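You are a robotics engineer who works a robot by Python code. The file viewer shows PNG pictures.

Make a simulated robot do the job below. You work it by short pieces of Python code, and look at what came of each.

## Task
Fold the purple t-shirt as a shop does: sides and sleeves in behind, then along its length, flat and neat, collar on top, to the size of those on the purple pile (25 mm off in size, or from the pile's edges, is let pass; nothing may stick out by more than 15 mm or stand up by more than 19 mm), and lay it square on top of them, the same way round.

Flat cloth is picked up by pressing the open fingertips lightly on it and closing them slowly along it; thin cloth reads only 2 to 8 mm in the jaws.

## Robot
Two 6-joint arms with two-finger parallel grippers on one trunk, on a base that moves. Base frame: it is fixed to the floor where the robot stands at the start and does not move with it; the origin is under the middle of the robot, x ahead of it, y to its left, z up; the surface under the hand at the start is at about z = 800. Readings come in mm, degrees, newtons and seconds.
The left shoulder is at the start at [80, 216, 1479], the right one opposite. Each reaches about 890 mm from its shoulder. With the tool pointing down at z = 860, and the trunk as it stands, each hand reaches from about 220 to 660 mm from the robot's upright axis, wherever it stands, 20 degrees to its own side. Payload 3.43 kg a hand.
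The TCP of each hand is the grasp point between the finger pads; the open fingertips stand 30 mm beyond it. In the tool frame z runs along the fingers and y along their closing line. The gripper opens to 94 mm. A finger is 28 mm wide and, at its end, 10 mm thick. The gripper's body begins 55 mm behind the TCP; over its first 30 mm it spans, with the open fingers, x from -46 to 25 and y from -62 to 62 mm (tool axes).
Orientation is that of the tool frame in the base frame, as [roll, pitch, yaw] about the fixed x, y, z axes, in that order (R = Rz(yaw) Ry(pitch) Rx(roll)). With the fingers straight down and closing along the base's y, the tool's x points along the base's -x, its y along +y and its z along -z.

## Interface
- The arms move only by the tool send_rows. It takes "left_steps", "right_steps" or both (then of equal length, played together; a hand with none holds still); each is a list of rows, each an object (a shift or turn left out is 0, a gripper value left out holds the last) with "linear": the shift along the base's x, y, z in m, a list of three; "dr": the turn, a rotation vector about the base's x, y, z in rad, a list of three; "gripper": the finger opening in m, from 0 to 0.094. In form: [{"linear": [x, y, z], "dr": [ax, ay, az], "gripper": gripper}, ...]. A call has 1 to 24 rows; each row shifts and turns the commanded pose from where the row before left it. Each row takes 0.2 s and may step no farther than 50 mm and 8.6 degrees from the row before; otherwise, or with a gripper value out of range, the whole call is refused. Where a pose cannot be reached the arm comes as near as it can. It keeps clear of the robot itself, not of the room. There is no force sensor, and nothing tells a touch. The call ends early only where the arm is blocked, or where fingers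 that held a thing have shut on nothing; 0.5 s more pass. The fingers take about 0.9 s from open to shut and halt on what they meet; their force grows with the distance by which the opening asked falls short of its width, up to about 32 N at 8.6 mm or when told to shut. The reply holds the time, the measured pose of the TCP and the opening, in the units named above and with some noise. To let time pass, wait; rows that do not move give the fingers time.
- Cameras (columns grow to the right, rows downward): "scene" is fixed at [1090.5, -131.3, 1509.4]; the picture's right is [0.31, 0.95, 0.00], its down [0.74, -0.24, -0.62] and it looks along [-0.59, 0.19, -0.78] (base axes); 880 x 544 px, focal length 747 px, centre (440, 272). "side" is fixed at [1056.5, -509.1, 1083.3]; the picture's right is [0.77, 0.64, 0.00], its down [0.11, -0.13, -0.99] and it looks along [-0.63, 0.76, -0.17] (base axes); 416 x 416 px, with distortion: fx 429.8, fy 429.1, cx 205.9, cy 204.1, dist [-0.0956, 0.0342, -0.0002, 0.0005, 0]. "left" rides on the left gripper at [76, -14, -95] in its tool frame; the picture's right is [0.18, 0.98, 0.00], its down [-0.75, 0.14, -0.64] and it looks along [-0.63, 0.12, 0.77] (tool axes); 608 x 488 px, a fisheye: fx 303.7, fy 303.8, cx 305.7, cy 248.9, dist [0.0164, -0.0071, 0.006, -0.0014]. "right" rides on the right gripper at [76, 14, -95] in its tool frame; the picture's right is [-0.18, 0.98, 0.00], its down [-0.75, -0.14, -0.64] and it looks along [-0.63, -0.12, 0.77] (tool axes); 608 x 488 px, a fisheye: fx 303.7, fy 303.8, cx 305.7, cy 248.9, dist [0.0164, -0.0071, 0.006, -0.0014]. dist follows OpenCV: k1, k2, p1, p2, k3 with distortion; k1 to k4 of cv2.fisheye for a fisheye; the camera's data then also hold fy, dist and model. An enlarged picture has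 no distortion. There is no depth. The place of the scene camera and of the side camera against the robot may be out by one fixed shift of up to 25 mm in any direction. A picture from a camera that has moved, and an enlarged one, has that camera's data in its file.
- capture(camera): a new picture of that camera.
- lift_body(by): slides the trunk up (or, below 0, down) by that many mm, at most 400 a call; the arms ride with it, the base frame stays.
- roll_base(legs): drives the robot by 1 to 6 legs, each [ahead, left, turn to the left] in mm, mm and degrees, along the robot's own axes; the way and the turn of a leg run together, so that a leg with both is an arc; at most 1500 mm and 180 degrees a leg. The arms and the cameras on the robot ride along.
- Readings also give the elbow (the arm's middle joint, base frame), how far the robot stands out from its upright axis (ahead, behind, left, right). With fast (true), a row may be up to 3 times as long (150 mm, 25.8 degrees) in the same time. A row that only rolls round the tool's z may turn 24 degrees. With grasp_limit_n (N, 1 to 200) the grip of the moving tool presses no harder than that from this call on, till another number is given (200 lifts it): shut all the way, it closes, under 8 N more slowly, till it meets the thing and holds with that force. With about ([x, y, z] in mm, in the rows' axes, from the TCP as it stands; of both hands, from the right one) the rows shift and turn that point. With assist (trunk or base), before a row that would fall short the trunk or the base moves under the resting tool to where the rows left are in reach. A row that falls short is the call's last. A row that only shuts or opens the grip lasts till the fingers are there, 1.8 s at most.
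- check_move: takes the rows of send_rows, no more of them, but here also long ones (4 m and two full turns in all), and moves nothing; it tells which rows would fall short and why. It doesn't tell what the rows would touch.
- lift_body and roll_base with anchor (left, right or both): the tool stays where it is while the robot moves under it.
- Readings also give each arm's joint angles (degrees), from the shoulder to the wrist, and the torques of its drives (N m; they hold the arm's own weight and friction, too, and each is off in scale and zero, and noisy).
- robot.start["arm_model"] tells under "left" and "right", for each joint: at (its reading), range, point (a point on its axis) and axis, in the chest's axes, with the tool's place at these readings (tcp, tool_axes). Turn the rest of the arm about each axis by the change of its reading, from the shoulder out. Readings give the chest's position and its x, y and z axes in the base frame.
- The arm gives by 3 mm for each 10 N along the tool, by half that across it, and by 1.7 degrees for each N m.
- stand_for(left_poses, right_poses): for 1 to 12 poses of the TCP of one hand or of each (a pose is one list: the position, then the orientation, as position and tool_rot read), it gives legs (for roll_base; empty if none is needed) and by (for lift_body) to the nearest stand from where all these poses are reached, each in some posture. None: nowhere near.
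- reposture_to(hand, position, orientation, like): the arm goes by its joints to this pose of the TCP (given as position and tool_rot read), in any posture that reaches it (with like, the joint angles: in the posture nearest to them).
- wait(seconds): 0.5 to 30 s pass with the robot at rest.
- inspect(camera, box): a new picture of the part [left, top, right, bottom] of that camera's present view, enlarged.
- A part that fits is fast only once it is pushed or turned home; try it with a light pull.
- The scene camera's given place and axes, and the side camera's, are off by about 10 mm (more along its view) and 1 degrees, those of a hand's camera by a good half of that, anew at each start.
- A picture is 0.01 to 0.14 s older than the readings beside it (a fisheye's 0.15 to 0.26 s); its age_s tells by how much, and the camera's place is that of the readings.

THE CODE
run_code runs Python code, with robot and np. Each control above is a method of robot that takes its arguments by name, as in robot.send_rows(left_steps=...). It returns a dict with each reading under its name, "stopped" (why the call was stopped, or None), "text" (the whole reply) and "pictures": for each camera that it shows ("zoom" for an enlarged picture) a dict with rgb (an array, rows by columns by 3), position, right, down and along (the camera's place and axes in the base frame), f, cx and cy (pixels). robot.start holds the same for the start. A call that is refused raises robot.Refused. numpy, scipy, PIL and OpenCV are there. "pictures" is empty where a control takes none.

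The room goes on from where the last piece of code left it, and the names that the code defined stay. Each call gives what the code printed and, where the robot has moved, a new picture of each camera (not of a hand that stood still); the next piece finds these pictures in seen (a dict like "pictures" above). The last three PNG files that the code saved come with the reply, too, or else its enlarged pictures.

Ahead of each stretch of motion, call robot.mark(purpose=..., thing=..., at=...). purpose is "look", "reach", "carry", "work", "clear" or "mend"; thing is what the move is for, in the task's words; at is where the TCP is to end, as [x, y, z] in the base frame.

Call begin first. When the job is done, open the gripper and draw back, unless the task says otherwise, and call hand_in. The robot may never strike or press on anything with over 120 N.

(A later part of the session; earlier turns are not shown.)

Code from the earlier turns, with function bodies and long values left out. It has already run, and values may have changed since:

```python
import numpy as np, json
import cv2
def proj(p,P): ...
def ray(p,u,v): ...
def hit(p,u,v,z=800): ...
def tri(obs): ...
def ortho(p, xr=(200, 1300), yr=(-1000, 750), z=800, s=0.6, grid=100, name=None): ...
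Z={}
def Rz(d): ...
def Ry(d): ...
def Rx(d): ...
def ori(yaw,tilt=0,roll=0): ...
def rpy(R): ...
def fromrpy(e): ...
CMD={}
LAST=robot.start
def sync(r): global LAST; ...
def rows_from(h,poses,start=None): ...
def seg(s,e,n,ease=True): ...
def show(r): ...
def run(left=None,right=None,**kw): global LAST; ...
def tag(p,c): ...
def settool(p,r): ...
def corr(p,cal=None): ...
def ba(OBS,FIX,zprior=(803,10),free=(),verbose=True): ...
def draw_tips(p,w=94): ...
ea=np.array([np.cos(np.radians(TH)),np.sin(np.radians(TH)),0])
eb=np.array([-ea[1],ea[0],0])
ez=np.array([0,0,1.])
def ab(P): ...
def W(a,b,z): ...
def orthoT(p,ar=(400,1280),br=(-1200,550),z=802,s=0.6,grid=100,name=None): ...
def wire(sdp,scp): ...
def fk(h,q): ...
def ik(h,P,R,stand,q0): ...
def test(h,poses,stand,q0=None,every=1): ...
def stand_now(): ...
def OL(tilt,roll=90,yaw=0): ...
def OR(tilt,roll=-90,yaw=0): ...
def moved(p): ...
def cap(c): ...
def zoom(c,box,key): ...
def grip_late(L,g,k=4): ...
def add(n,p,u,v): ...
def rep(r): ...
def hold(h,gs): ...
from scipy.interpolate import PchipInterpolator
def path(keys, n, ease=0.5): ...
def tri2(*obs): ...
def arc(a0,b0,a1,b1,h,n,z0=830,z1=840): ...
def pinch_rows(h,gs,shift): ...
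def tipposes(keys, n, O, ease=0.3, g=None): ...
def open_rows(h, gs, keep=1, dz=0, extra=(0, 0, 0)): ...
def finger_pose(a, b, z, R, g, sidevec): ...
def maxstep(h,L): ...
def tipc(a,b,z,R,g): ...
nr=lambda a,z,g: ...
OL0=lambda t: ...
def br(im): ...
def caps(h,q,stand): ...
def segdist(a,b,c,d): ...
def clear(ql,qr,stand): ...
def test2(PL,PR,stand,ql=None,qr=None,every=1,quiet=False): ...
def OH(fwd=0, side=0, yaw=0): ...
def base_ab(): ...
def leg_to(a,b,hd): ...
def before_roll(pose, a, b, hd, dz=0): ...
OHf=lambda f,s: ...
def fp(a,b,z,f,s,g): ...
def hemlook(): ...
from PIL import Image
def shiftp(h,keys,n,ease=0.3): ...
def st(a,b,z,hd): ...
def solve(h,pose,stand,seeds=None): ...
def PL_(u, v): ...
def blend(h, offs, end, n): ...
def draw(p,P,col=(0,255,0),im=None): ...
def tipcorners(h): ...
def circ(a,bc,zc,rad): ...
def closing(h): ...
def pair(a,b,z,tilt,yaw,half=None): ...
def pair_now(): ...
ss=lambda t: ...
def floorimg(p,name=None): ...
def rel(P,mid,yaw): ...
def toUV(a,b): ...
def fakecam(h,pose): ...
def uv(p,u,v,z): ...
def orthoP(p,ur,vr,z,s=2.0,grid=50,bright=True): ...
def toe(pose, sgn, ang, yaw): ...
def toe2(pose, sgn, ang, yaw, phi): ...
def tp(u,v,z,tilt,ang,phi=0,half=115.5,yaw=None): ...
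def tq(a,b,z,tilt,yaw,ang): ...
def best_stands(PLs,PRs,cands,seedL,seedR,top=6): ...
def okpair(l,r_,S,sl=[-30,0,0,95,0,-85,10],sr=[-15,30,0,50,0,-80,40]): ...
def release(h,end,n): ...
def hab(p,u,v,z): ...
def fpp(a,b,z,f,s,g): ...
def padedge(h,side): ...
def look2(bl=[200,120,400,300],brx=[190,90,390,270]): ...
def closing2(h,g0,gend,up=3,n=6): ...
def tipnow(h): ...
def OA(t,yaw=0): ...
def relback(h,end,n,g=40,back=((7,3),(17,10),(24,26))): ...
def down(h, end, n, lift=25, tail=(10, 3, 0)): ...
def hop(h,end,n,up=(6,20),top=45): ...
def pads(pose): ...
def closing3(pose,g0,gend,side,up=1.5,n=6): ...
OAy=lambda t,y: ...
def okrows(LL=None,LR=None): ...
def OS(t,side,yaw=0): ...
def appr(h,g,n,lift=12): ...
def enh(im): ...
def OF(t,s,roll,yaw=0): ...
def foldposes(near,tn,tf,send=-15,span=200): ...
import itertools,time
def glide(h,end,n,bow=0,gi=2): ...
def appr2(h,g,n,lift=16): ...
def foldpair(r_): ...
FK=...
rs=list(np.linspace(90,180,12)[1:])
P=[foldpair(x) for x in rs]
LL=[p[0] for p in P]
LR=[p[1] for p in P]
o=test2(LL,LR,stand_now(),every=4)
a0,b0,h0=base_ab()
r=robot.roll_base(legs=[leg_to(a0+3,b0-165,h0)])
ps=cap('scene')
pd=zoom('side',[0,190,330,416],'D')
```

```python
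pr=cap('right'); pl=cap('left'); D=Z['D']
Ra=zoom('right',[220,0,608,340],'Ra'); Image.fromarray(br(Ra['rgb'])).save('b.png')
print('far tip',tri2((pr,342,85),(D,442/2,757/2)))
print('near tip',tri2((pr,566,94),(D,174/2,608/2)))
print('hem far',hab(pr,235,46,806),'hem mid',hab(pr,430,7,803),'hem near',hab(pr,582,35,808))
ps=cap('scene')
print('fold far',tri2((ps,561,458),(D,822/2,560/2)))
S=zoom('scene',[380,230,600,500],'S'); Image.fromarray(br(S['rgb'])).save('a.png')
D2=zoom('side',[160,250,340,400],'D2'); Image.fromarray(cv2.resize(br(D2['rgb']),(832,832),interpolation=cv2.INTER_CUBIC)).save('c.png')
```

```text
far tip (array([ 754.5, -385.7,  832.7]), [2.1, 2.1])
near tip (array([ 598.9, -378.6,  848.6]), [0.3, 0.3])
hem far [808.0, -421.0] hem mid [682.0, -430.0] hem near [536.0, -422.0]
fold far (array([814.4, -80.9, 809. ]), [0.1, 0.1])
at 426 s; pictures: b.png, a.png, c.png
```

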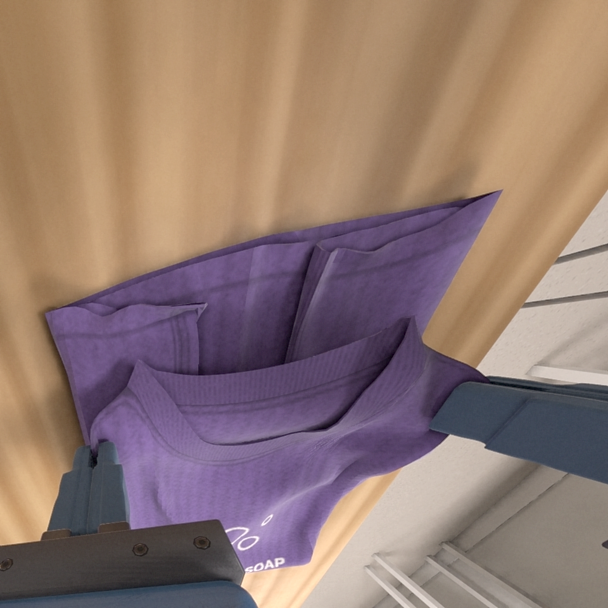

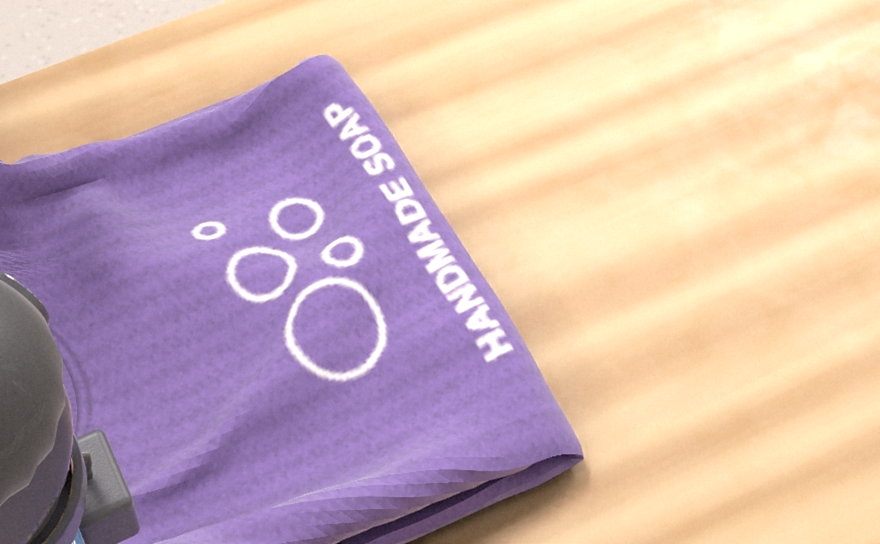

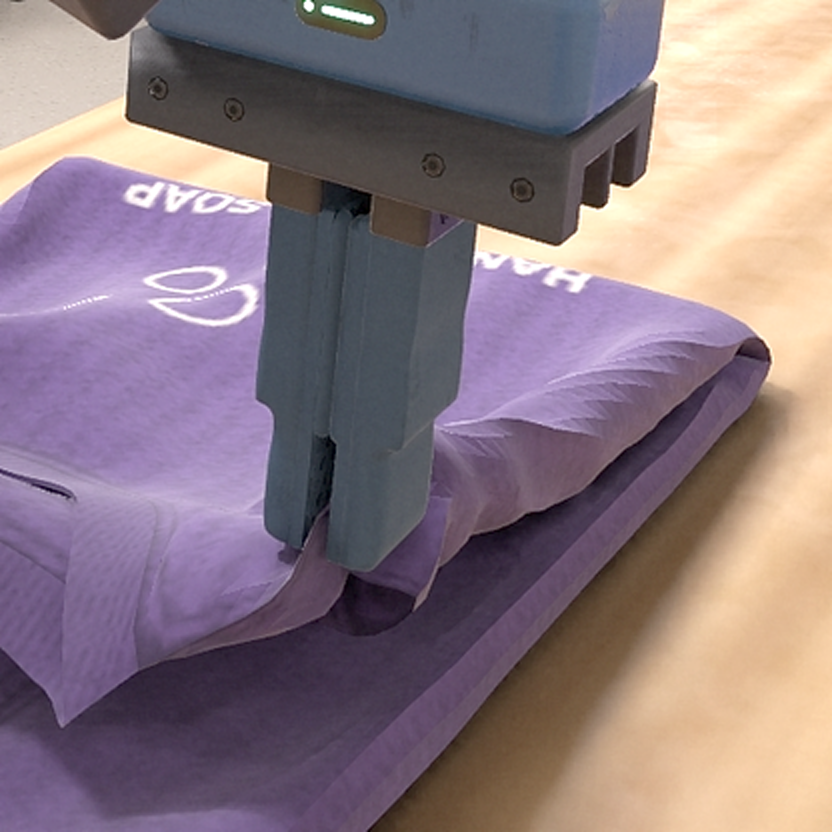

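```python
tl=tipnow('left'); tr=tipnow('right'); print(tl,tr)
def ON(t,s): return OF(t,s,90)
def OFr(t,s): return OF(t,s,-90)
LL=tipposes([[*tl,10,0],[553,-365,862,13,-10],[553,-398,849,16,-18],[554,-416,828,18,-20]],10,ON)
LR=tipposes([[*tr,-5,0],[792,-371,864,-8,-10],[792,-399,851,-11,-18],[791,-415,829,-14,-20]],10,OFr)
o=best_stands([CMD['left']]+LL[1::4],[CMD['right']]+LR[1::4],[(238,b,1379,hd) for hd in(20,28,35,43) for b in(-500,-530,-560,-590,-620,-650)],LAST['left_joint angles'],LAST['right_joint angles'],top=8)
```

```text
[ 555.04062067 -327.74797328  865.25581241] [ 791.2550822  -338.9160989   865.40968664]
(np.float64(39.39271746886095), (238, -650, 1379, 28), [105, 75, 76], [-42.0, -12.0, 112.0, -23.0, -87.0, -80.0], [-7.0, 31.0, 57.0, 24.0, -89.0, -58.0])
(np.int64(32), (238, -650, 1379, 35), [96, 67, 76], [-47.0, -7.0, 108.0, -23.0, -86.0, -83.0], [1.0, 26.0, 66.0, 24.0, -93.0, -57.0])
(np.int64(30), (238, -620, 1379, 28), [88, 65, 76], [-48.0, -10.0, 111.0, -24.0, -89.0, -75.0], [-5.0, 28.0, 63.0, 24.0, -92.0, -59.0])
(np.int64(29), (238, -590, 1379, 20), [80, 64, 76], [-49.0, -13.0, 113.0, -26.0, -93.0, -68.0], [-11.0, 31.0, 57.0, 24.0, -91.0, -62.0])
(np.int64(21), (238, -620, 1379, 35), [79, 56, 76], [-52.0, -6.0, 107.0, -24.0, -88.0, -78.0], [3.0, 23.0, 71.0, 24.0, -95.0, -59.0])
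(np.int64(21), (238, -650, 1379, 43), [86, 56, 76], [-52.0, -3.0, 104.0, -22.0, -85.0, -85.0], [10.0, 20.0, 74.0, 24.0, -96.0, -57.0])
(np.int64(19), (238, -560, 1379, 20), [61, 54, 76], [-54.0, -10.0, 111.0, -26.0, -95.0, -63.0], [-8.0, 28.0, 63.0, 24.0, -94.0, -64.0])
(np.int64(19), (238, -590, 1379, 28), [70, 54, 76], [-53.0, -8.0, 109.0, -25.0, -92.0, -71.0], [-2.0, 25.0, 68.0, 24.0, -95.0, -61.0])
at 426 s; pictures: none, as the robot has not moved
```

```python
r=robot.roll_base(legs=[leg_to(238,-585,21)],anchor='both'); sync(r); rep(r); print(base_ab())
tl=tipnow('left'); tr=tipnow('right'); print(tl,tr)
if not r['stopped']:
    LL=tipposes([[*tl,10,0],[553,-365,862,13,-10],[553,-398,849,16,-18],[554,-414,832,18,-20]],10,ON)
    LR=tipposes([[*tr,-5,0],[792,-371,864,-8,-10],[792,-399,851,-11,-18],[791,-413,834,-14,-20]],10,OFr)
    o=test2(LL,LR,stand_now(),every=4)
    if okrows(LL,LR):
        r=run(LL,LR); rep(r)
        ps=cap('scene'); orthoT(ps,(440,900),(-520,270),815,1.5,50,'a.png')
        pd=zoom('side',[0,190,330,416],'D'); Image.fromarray(cv2.resize(br(pd['rgb']),(832,832),interpolation=cv2.INTER_CUBIC)).save('c.png')
```

```text
left [ 550.5 -327.4  894.5] cmd [ 550.5 -327.4  894.5] w 3.4 tq [-1.19, 7.24, 0.54, 9.11, -0.14, 0.09, 0.1]
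right [ 794.5 -340.4  895.4] cmd [ 794.5 -340.4  895.4] w 4.2 tq [0.01, 20.98, -1.24, 6.56, 0.14, -0.18, 0.02]
stopped None t 429.8 chest [ 236.2 -585.7 1379.3]
(np.float64(234.8221078887337), np.float64(-587.4204862334066), 20.65)
[ 555.69518077 -327.35100799  864.95581241] [ 791.9285506  -340.41105803  865.50968664]
[ 549. -338.  894.] [ 795. -349.  895.] err 0.0 0.0 [ -19.  -11.  122.   -2. -100.  -93.] [-22.  42.  48.   6. -93. -47.] clear (110, 91, 129)
[ 545. -391.  885.] [ 797. -394.  888.] err 0.0 0.0 [-39. -12. 120. -18. -97. -78.] [-15.  32.  63.  17. -94. -55.] clear (90, 80, 112)
[ 545. -421.  863.] [ 798. -421.  866.] err 0.0 0.0 [-49. -12. 114. -25. -94. -69.] [-10.  30.  61.  24. -93. -61.] clear (75, 65, 85)
[ 545. -424.  859.] [ 798. -423.  861.] err 0.0 0.0 [-49. -12. 113. -26. -93. -68.] [-10.  31.  59.  24. -92. -62.] clear (76, 63, 80)
left (np.float64(14.9), np.float64(3.4))
right (np.float64(13.1), np.float64(3.4))
every row is in reach
left [ 544.  -424.4  859.3] cmd [ 544.7 -423.8  858.8] w 3.4 tq [-1.57, 6.65, 0.77, 9.92, -0.42, 0.1, 0.06]
right [ 798.1 -423.   861.4] cmd [ 798.3 -423.   861.4] w 3.8 tq [-0.32, 18.5, -1.2, 6.3, 0.55, -0.09, 0.04]
stopped None t 433.3 chest [ 235.8 -586.1 1379.3]
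at 435 s; pictures: scene, right, left, side, a.png, c.png
```

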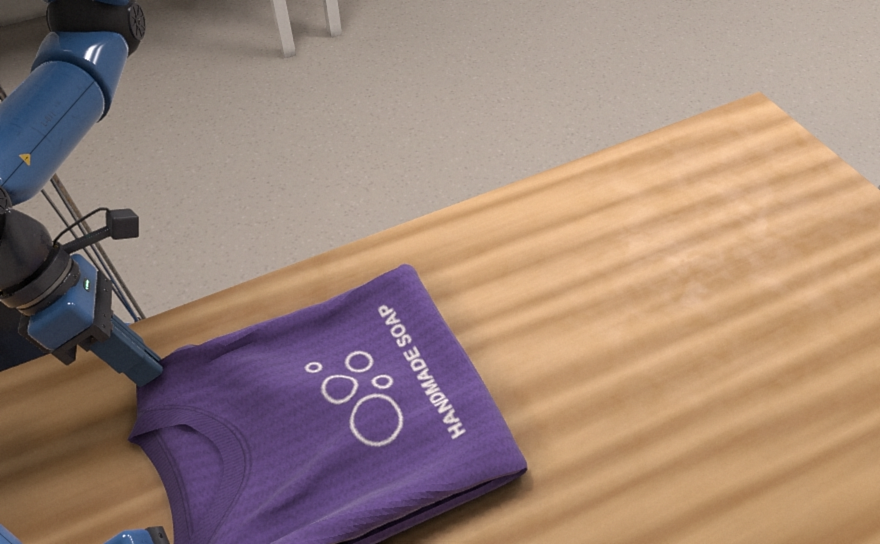

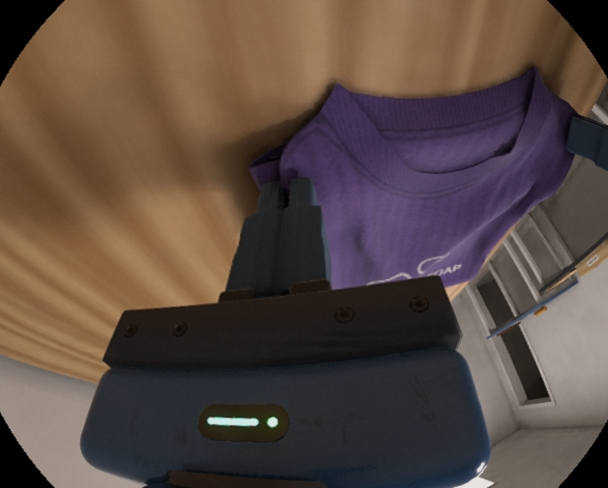

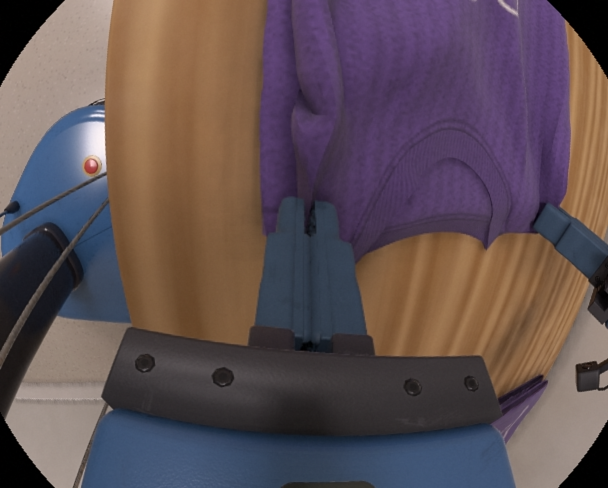

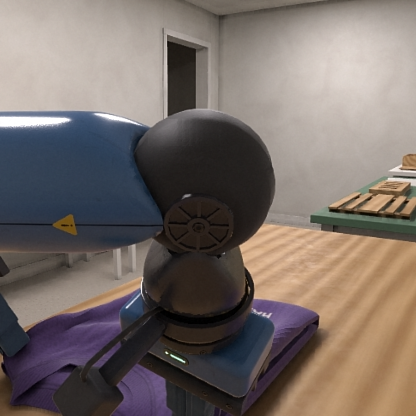

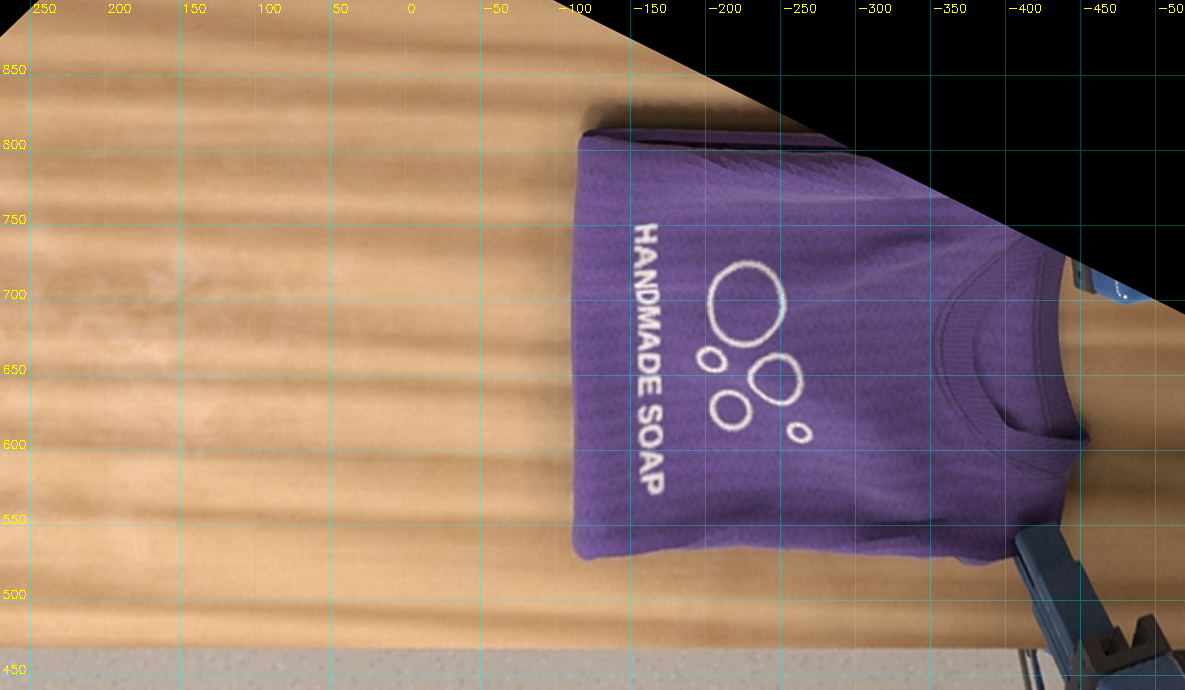

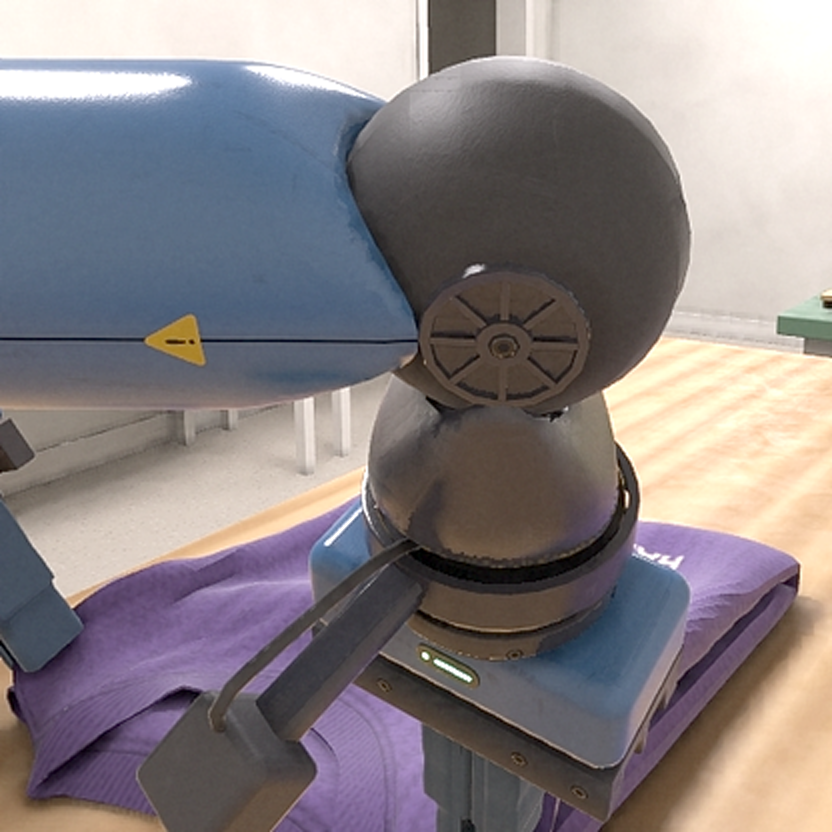

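```python
LL=[tipc(553,-417,827,ON(20,-17),None),tipc(552,-418,824,ON(22,-14),None),tipc(549,-418,824,ON(23,-12),13),tipc(544,-418,824,ON(24,-10),22),tipc(537,-418,826,ON(24,-10),None),tipc(529,-418,832,ON(24,-10),None),tipc(524,-418,850,ON(22,-8),None)]
LR=[tipc(792,-416,829,OFr(-16,-17),None),tipc(793,-417,826,OFr(-17,-14),None),tipc(796,-417,826,OFr(-17,-12),13),tipc(801,-417,826,OFr(-16,-10),22),tipc(808,-417,828,OFr(-15,-10),None),tipc(816,-417,834,OFr(-13,-10),None),tipc(820,-417,852,OFr(-10,-8),None)]
o=test2(LL,LR,stand_now(),every=2)
if okrows(LL,LR):
    robot.mark(purpose='clear',thing='shoulders of the purple t-shirt',at=[float(x) for x in LL[-1][0]])
    r=run(LL,LR); rep(r)
    ps=cap('scene'); orthoT(ps,(440,900),(-520,-40),815,2,50,'a.png')
    look2([220,20,480,280],[200,40,460,300])
    pd=zoom('side',[0,240,330,416],'D'); Image.fromarray(cv2.resize(br(pd['rgb']),(832,832),interpolation=cv2.INTER_CUBIC)).save('c.png')
```

```text
[ 543. -425.  854.] [ 800. -424.  857.] err 0.0 0.0 [-48. -14. 114. -24. -89. -67.] [-10.  34.  54.  22. -93. -62.] clear (91, 65, 74)
[ 537. -424.  851.] [ 805. -423.  854.] err 0.0 0.0 [-46. -17. 116. -20. -83. -67.] [-11.  38.  47.  19. -93. -61.] clear (118, 69, 70)
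[ 525. -423.  853.] [ 816. -422.  857.] err 0.0 0.0 [-46. -20. 119. -19. -81. -66.] [-12.  39.  45.  16. -92. -60.] clear (135, 69, 72)
[ 513. -422.  878.] [ 825. -421.  881.] err 0.0 0.0 [-45. -21. 125. -16. -86. -68.] [-13.  37.  54.  12. -95. -57.] clear (127, 70, 99)
left (np.float64(19.0), np.float64(3.6))
right (np.float64(18.7), np.float64(3.6))
every row is in reach
left [ 512.1 -422.7  878.6] cmd [ 512.8 -421.9  877.5] w 22.4 tq [-0.5, 2.56, 0.57, 10.16, -0.29, 0.38, 0.1]
right [ 824.7 -421.5  881.1] cmd [ 825.2 -421.1  881.3] w 22.0 tq [-0.47, 20.32, -1.23, 6.28, 0.47, -0.04, 0.05]
stopped None t 440.4 chest [ 235.5 -586.1 1379.3]
at 440 s; pictures: scene, right, left, side, a.png, b.png, c.png
```

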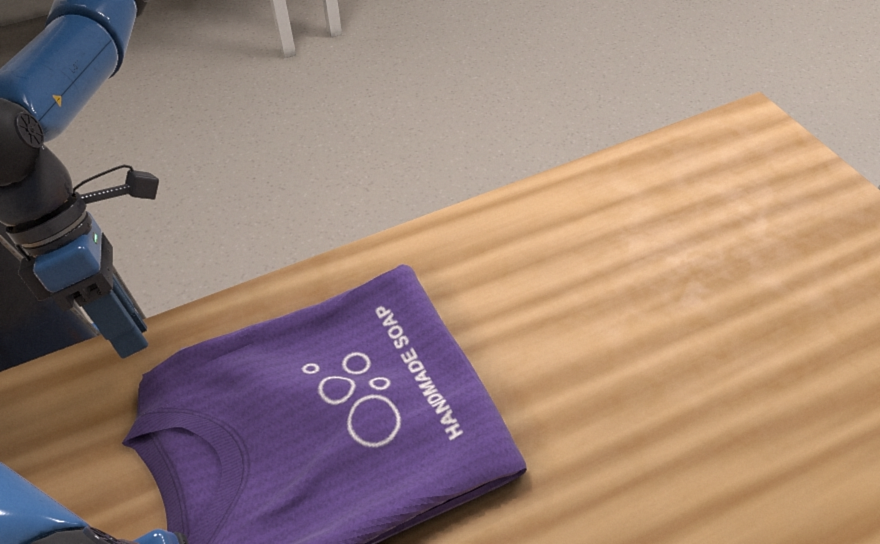

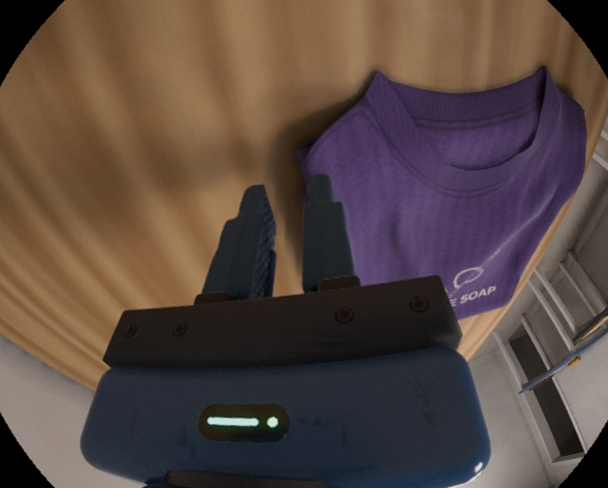

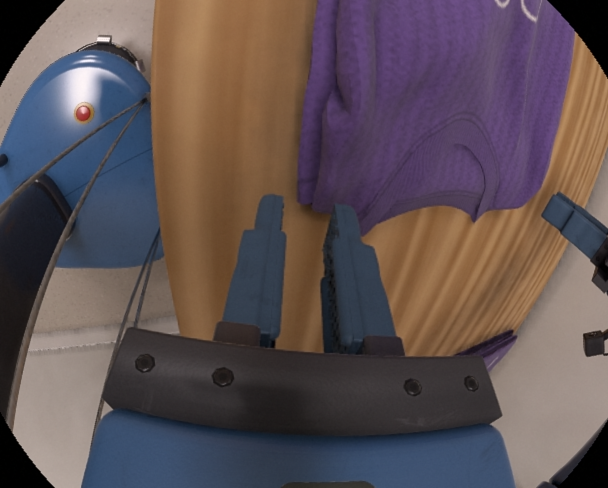

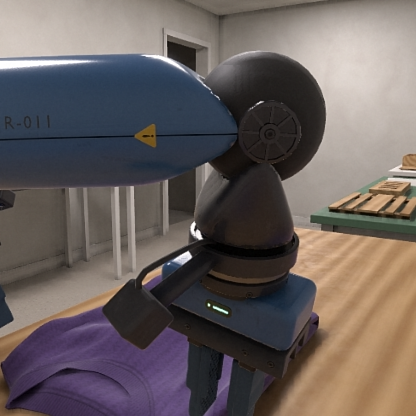

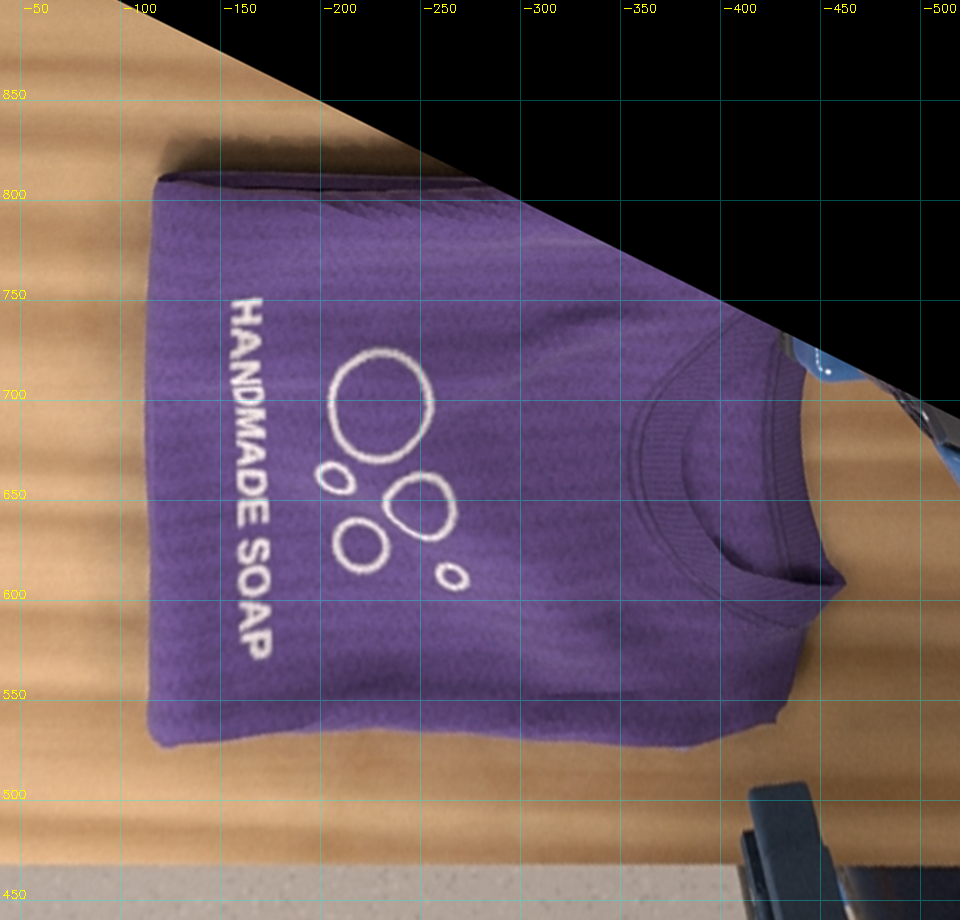

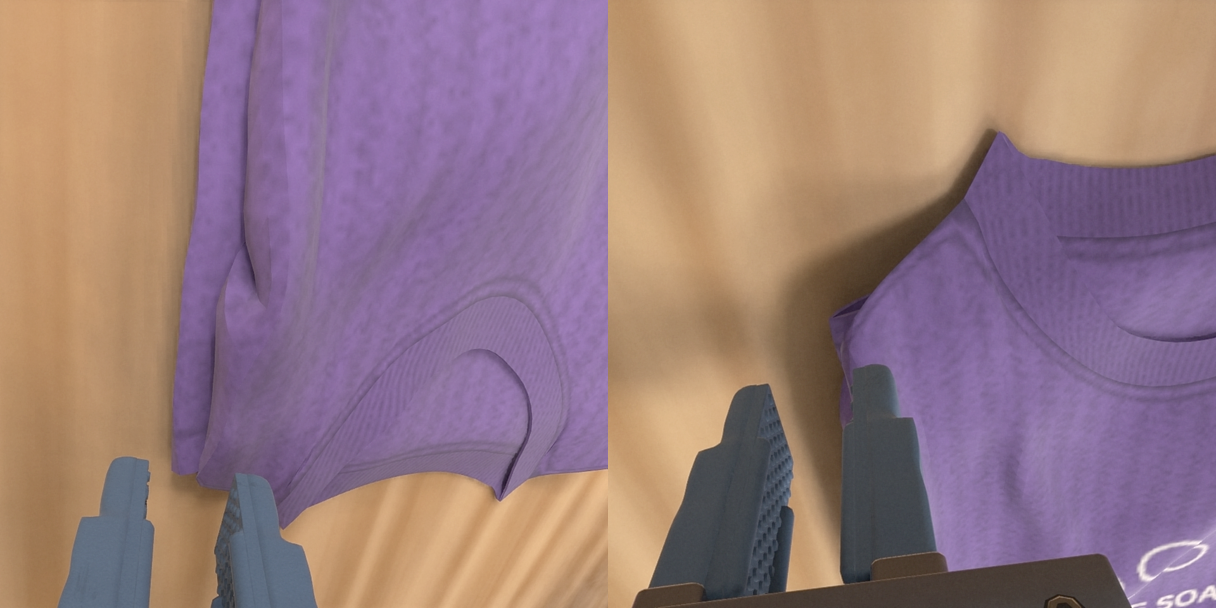

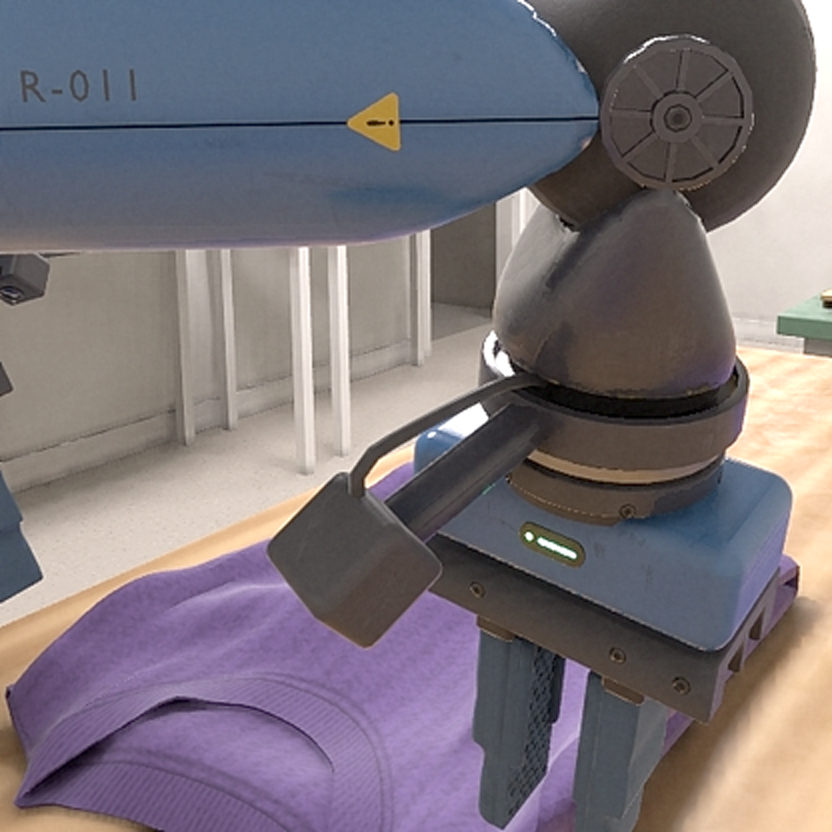

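```python
from scipy import ndimage as ndi
def warp(p,P):
    u,v,ok=proj(corr(p),P); H,Wd=p['rgb'].shape[:2]; ok=ok&(u>1)&(v>1)&(u<Wd-2)&(v<H-2)
    g=np.log(p['rgb'].astype(np.float32).mean(2)+8)
    return cv2.remap(g,np.where(ok,u,0).astype(np.float32),np.where(ok,v,0).astype(np.float32),cv2.INTER_LINEAR),ok
def sweep(pairs,A,B,zs,s,win=7,hp=(0.8,5)):
    vol=[]
    for z in zs:
        P=A[...,None]*ea+B[...,None]*eb+z*ez; cache={}
        def get(p):
            if id(p) not in cache:
                g,ok=warp(p,P); f=cv2.GaussianBlur(g,(0,0),hp[0]*s)-cv2.GaussianBlur(g,(0,0),hp[1]*s)
                ok=cv2.erode(ok.astype(np.uint8),np.ones((9,9),np.uint8))>0; f=np.clip(f,-0.06,0.06)*ok
                cache[id(p)]=(f,cv2.GaussianBlur(f*f,(0,0),win*s),ok)
            return cache[id(p)]
        acc=0
        for p,q in pairs:
            f,ff,o1=get(p); g,gg,o2=get(q); acc=acc+np.maximum(0,cv2.GaussianBlur(f*g,(0,0),win*s)/np.sqrt(ff*gg+1e-12))**2*(o1&o2)
        vol.append(acc)
    vol=np.array(vol); return np.array(zs)[vol.argmax(0)],vol.max(0)
def hshow(H,C,thr,ext,s,name,lo=800,hi=850):
    im=cv2.applyColorMap(np.clip((H-lo)/(hi-lo)*255,0,255).astype(np.uint8),cv2.COLORMAP_TURBO)[...,::-1].copy(); im[C<thr]=40
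    k=2.4/s; im=cv2.resize(im,None,fx=k,fy=k,interpolation=cv2.INTER_NEAREST)
    for i in range(int(12*s),H.shape[0],int(24*s)):
        for j in range(int(12*s),H.shape[1],int(24*s)):
            if C[i,j]>=thr: cv2.putText(im,'%d'%(H[i,j]-lo),(int(j*k)-8,int(i*k)+4),0,0.42,(0,0,0),1)
    for i in range(0,H.shape[0],int(50*s)): cv2.putText(im,'%d'%(ext[0]-i/s),(0,int(i*k)+10),0,0.4,(255,255,255),1)
    for j in range(0,H.shape[1],int(50*s)): cv2.putText(im,'%d'%(ext[1]-j/s),(int(j*k),im.shape[0]-4),0,0.4,(255,255,255),1)
    Image.fromarray(im).save(name)
s=1.0; A,B=np.meshgrid(np.arange(840,510,-1/s),np.arange(-90,-490,-1/s),indexing='ij')
S1=zoom('scene',[100,250,540,544],'S'); L1=zoom('left',[280,0,600,280],'La'); R1=zoom('right',[280,40,600,330],'Ra'); D1=zoom('side',[0,270,200,416],'D')
H,C=sweep([(S1,L1),(S1,R1),(L1,R1),(S1,D1)],A,B,np.arange(797,852,1.0),s,win=6)
hshow(H,C,0.25,(840,-90),s,'a.png')
```

```text
at 440 s; pictures: a.png
```

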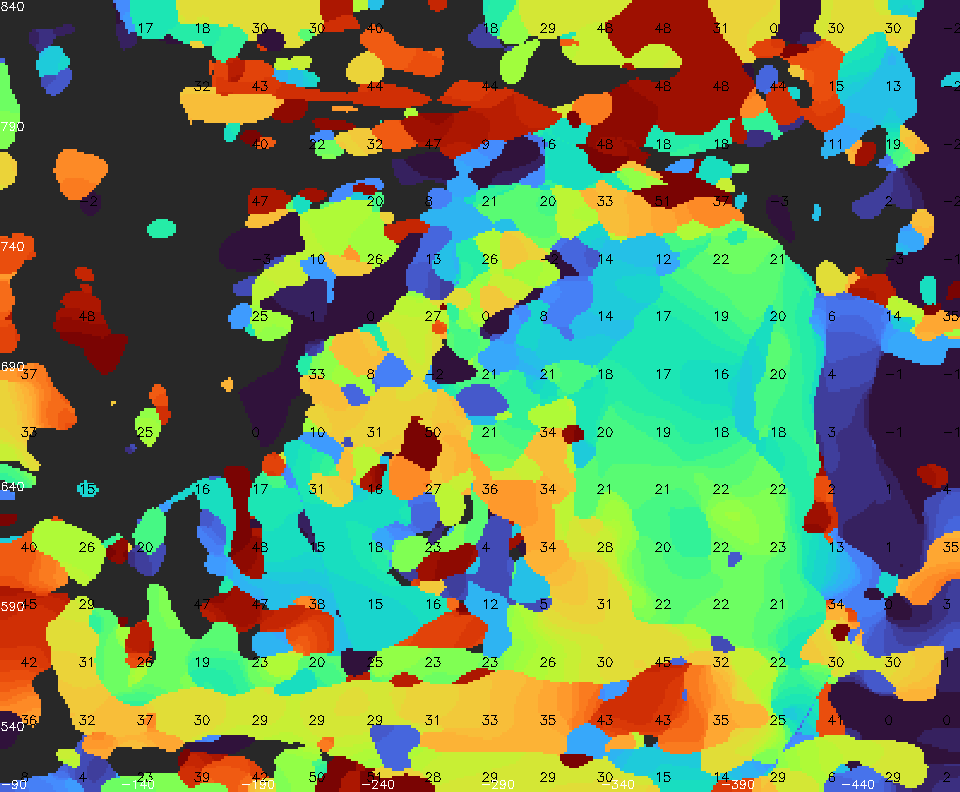

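```python
eL=tipc(535,-390,915,ON(18,-8),22); eR=tipc(790,-385,965,OFr(0,-5),22)
LL=[(q,Q,None) for q,Q,g in seg(CMD['left'],eL,5)]; LR=[(q,Q,None) for q,Q,g in seg(CMD['right'],eR,5)]
L0=zoom('left',[280,0,480,230],'L0')
o=test2(LL,LR,stand_now(),every=4)
if okrows(LL,LR):
    robot.mark(purpose='look',thing='side edges of the folded purple t-shirt',at=[float(x) for x in eL[0]])
    r=run(LL,LR); rep(r)
    look2([220,0,460,240],[220,40,480,300])
    pd=zoom('side',[0,240,330,416],'D'); Image.fromarray(cv2.resize(br(pd['rgb']),(832,832),interpolation=cv2.INTER_CUBIC)).save('c.png')
```

```text
[ 515. -418.  888.] [ 820. -416.  899.] err 0.0 0.0 [-44. -20. 126. -15. -88. -70.] [-14.  36.  59.  11. -98. -55.] clear (119, 72, 110)
[ 526. -394.  943.] [ 790. -388.  995.] err 0.0 0.0 [ -37.  -15.  133.  -13. -102.  -80.] [ -21.   34.   81.    4. -111.  -47.] clear (97, 82, 166)
left (np.float64(18.0), np.float64(1.0))
right (np.float64(30.6), np.float64(2.6))
every row is in reach
left [ 525.  -395.1  943.6] cmd [ 525.7 -394.   943.3] w 22.4 tq [-1.14, 4.73, 0.91, 9.36, -0.23, 0.28, 0.05]
right [ 789.6 -388.6  994.6] cmd [ 790.  -387.6  994.9] w 22.0 tq [-0.13, 18.71, -1.18, 6.54, 0.21, 0.01, 0.06]
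stopped None t 442.4 chest [ 235.8 -586.2 1379.3]
at 442 s; pictures: scene, right, left, side, b.png, c.png
```

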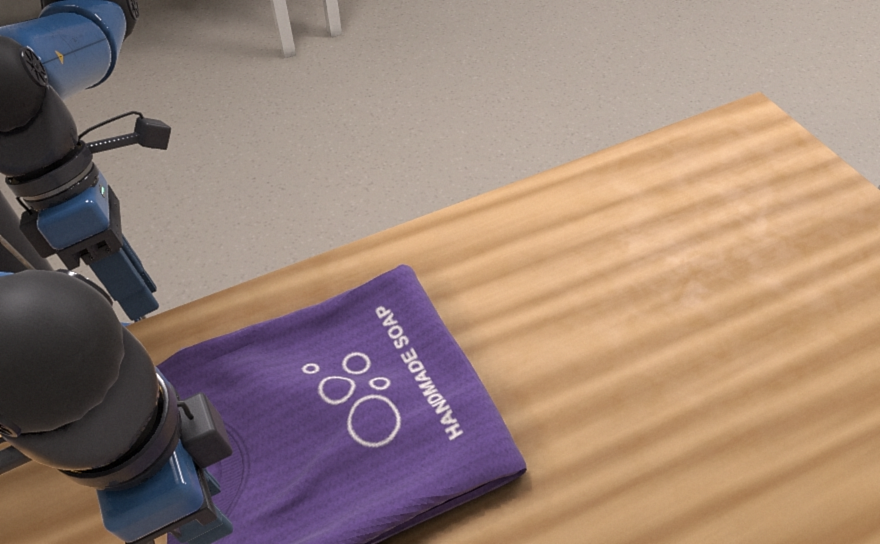

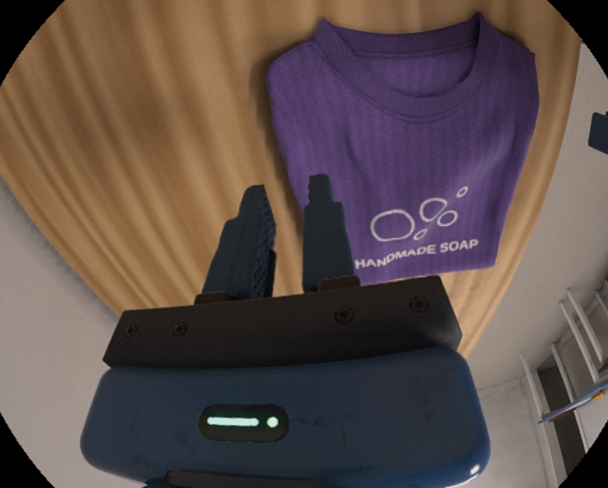

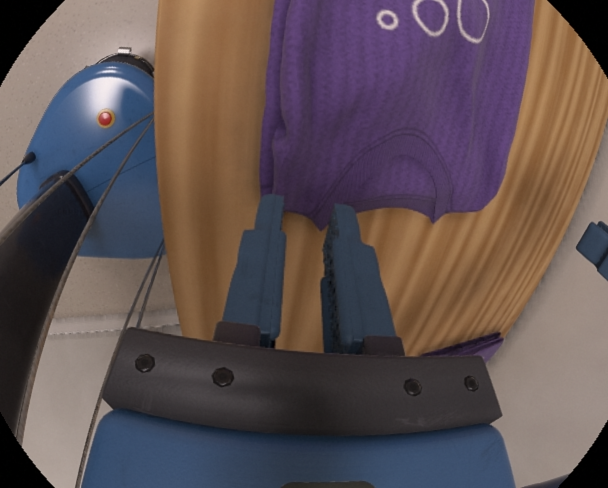

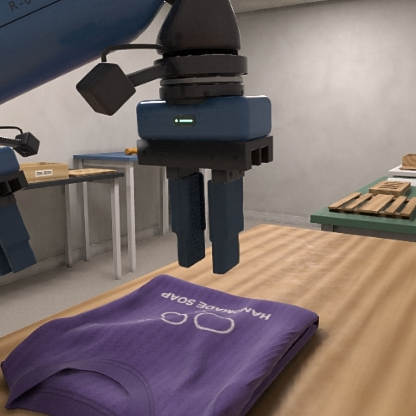

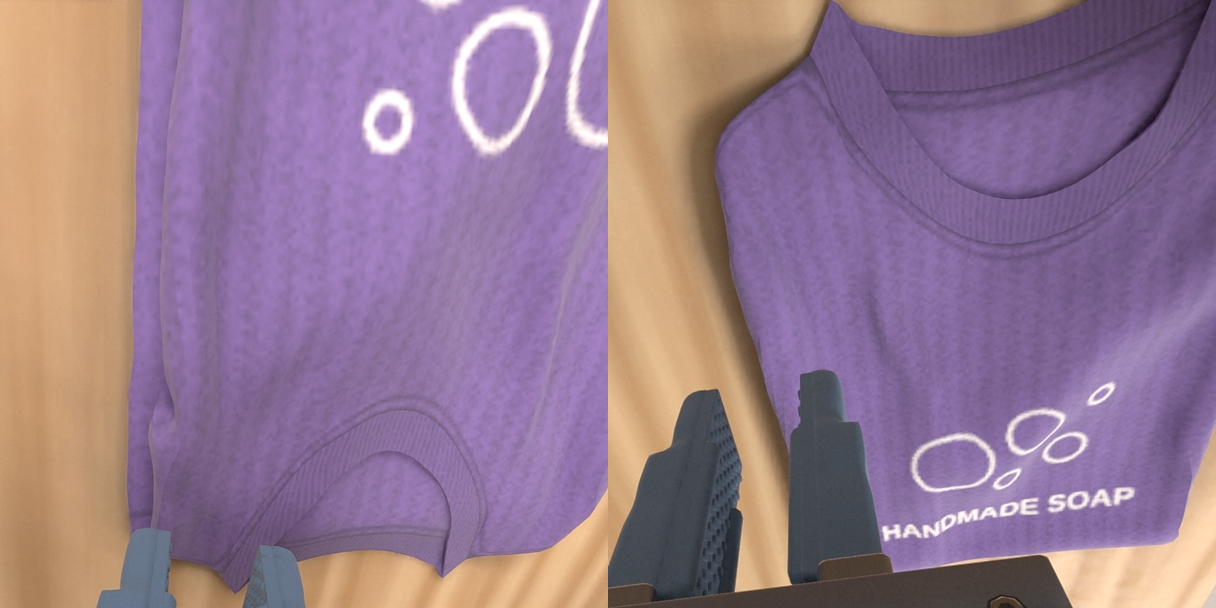

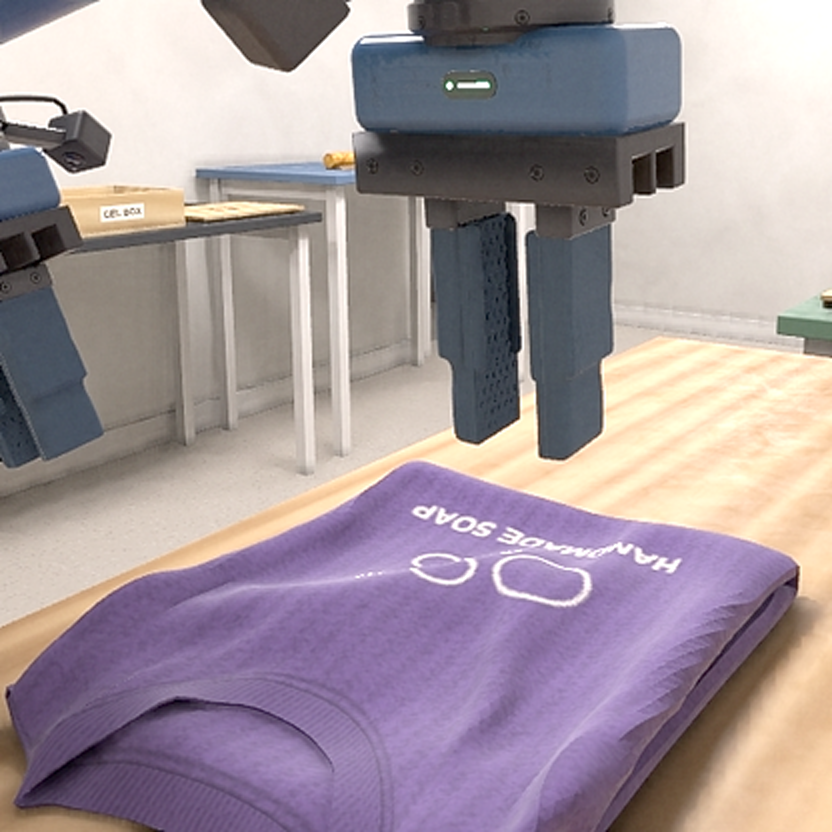

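```python
def sweep2(pairs,A,B,zs,s,win=4,hp=(0.8,4),P1=0.04,cap_=1.2):
    vol=[]
    for z in zs:
        P=A[...,None]*ea+B[...,None]*eb+z*ez; cache={}
        def get(p):
            if id(p) not in cache:
                g,ok=warp(p,P); f=cv2.GaussianBlur(g,(0,0),hp[0]*s)-cv2.GaussianBlur(g,(0,0),hp[1]*s)
                ok=cv2.erode(ok.astype(np.uint8),np.ones((7,7),np.uint8))>0; f=np.clip(f,-0.05,0.05)*ok
                cache[id(p)]=(f,cv2.GaussianBlur(f*f,(0,0),win*s),ok)
            return cache[id(p)]
        acc=0
        for p,q in pairs:
            f,ff,o1=get(p); g,gg,o2=get(q); acc=acc+np.maximum(0,cv2.GaussianBlur(f*g,(0,0),win*s)/np.sqrt(ff*gg+1e-12))**2*(o1&o2)
        vol.append(acc[::2,::2])
    V=-np.array(vol).transpose(1,2,0).astype(np.float32); T=np.zeros_like(V); nz=len(zs)
    pen=np.minimum(P1*np.abs(np.arange(nz)[:,None]-np.arange(nz)[None])**1.3,cap_*3).astype(np.float32)
    for ax in(0,1):
        for d in(1,-1):
            X=np.moveaxis(V,ax,0)[::d]; O=np.zeros_like(X); prev=X[0]; O[0]=prev
            for i in range(1,len(X)):
                m=(prev[:,None,:]+pen[None]).min(2); prev=X[i]+m-m.min(1,keepdims=True); O[i]=prev
            T+=np.moveaxis(O[::d],0,ax)
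    idx=T.argmin(2); return np.array(zs)[idx],-np.take_along_axis(V,idx[...,None],2)[...,0]
S2=zoom('scene',[150,250,540,544],'S'); L2=zoom('left',[250,0,550,240],'La'); R2=zoom('right',[255,5,545,295],'Ra'); D1=zoom('side',[0,265,330,416],'D')
t0=time.time()
H,C=sweep2([(S1,L1),(S1,R2),(L1,L2),(R1,R2),(S1,L2),(L2,R2),(R2,D1),(S1,D1),(L0,L2)],A,B,np.arange(797,852,1.0),1.0,P1=0.12)
hshow(H,C,0.0,(840,-90),0.5,'a.png'); print(time.time()-t0)
```

```text
3.9087982177734375
at 442 s; pictures: a.png
```

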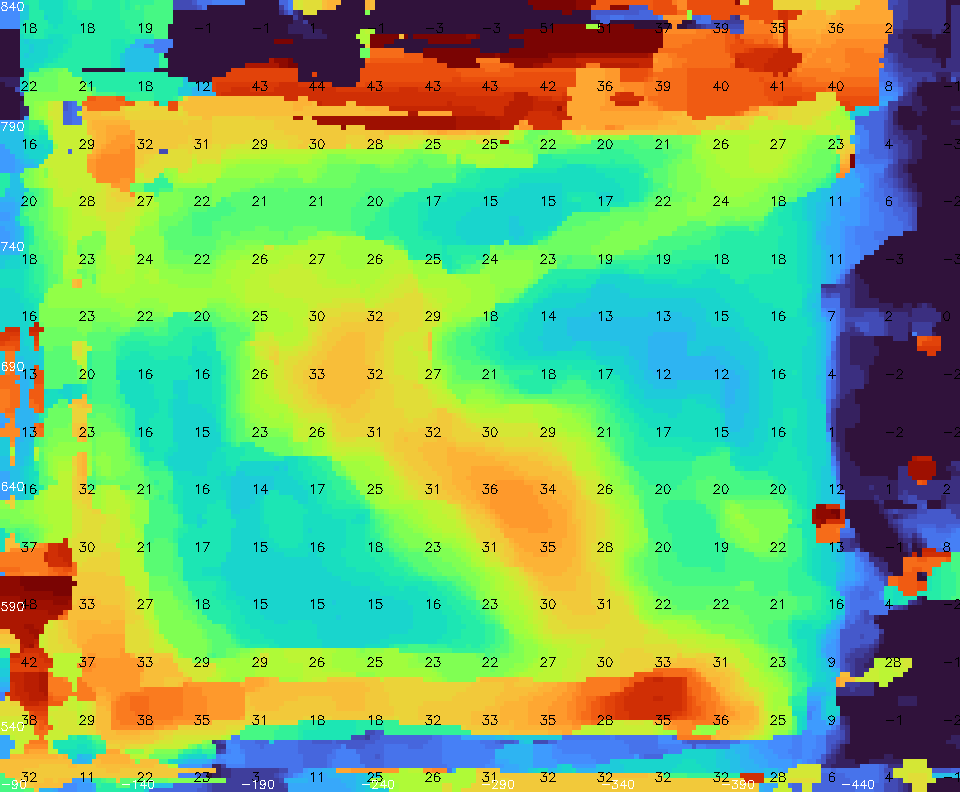

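```python
tl=tipnow('left')
L1_=tipposes([[*tl,18,-8],[556,-372,880,10,-3],[566,-362,850,4,0]],5,ON); L1_=[(q,Q,(0 if i==0 else None)) for i,(q,Q,g) in enumerate(L1_)]
L2_=[tipc(a,b,z,ON(4,0),None) for a,b,z in[(566,-362,834),(564,-362,824),(558,-363,821),(551,-364,820),(546,-365,820),(545,-365,826),(543,-366,848)]]
L3_=tipposes([[543,-366,848,4,0],[538,-380,885,12,-4],[535,-390,915,18,-8]],3,ON)
LL=L1_+L2_+L3_
o=test2(LL,[CMD['right']]*len(LL),stand_now(),every=4)
if okrows(LL):
    robot.mark(purpose='work',thing='lump at the side of the folded purple t-shirt',at=[float(x) for x in L2_[4][0]])
    r=run(LL); rep(r)
    S3=zoom('scene',[150,250,540,544],'S'); L3=zoom('left',[250,0,550,240],'La'); R3=zoom('right',[255,5,545,295],'Ra'); D3=zoom('side',[0,265,330,416],'D')
    H,C=sweep2([(S3,R3),(S3,L3),(L3,R3),(R3,D3),(S3,D3)],A,B,np.arange(797,852,1.0),1.0,P1=0.08)
    hshow(H,C,0.0,(840,-90),0.5,'a.png')
    look2([220,0,460,240],[400,0,580,180])
    pd=zoom('side',[0,240,330,416],'D'); Image.fromarray(cv2.resize(br(pd['rgb']),(832,832),interpolation=cv2.INTER_CUBIC)).save('c.png')
```

```text
[ 536. -386.  931.] [ 790. -388.  995.] err 0.0 0.0 [ -32.  -13.  130.   -9. -103.  -82.] [ -21.   34.   81.    4. -111.  -47.] clear (94, 86, 161)
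[ 564. -362.  880.] [ 790. -388.  995.] err 0.0 0.0 [ -22.   -5.  114.   -0. -105.  -89.] [ -21.   34.   81.    4. -111.  -47.] clear (93, 91, 121)
[ 549. -364.  850.] [ 790. -388.  995.] err 0.0 0.0 [ -22.   -9.  112.   -0. -100.  -89.] [ -21.   34.   81.    4. -111.  -47.] clear (110, 91, 91)
[ 535. -377.  901.] [ 790. -388.  995.] err 0.0 0.0 [ -27.  -12.  124.   -4. -103.  -85.] [ -21.   34.   81.    4. -111.  -47.] clear (99, 90, 138)
[ 526. -394.  943.] [ 790. -388.  995.] err 0.0 0.0 [ -37.  -15.  133.  -13. -102.  -80.] [ -21.   34.   81.    4. -111.  -47.] clear (97, 82, 166)
left (np.float64(27.3), np.float64(6.1))
every row is in reach
left [ 525.3 -395.   944.6] cmd [ 525.7 -394.   943.3] w 0.0 tq [-0.97, 5.04, 0.95, 9.18, -0.24, 0.34, 0.1]
right [ 789.8 -388.6  994.7] cmd [ 790.  -387.6  994.9] w 22.0 tq [-0.47, 18.73, -1.23, 6.56, 0.19, -0.01, 0.09]
stopped None t 445.8 chest [ 235.9 -586.3 1379.3]
at 446 s; pictures: scene, left, side, a.png, b.png, c.png
```

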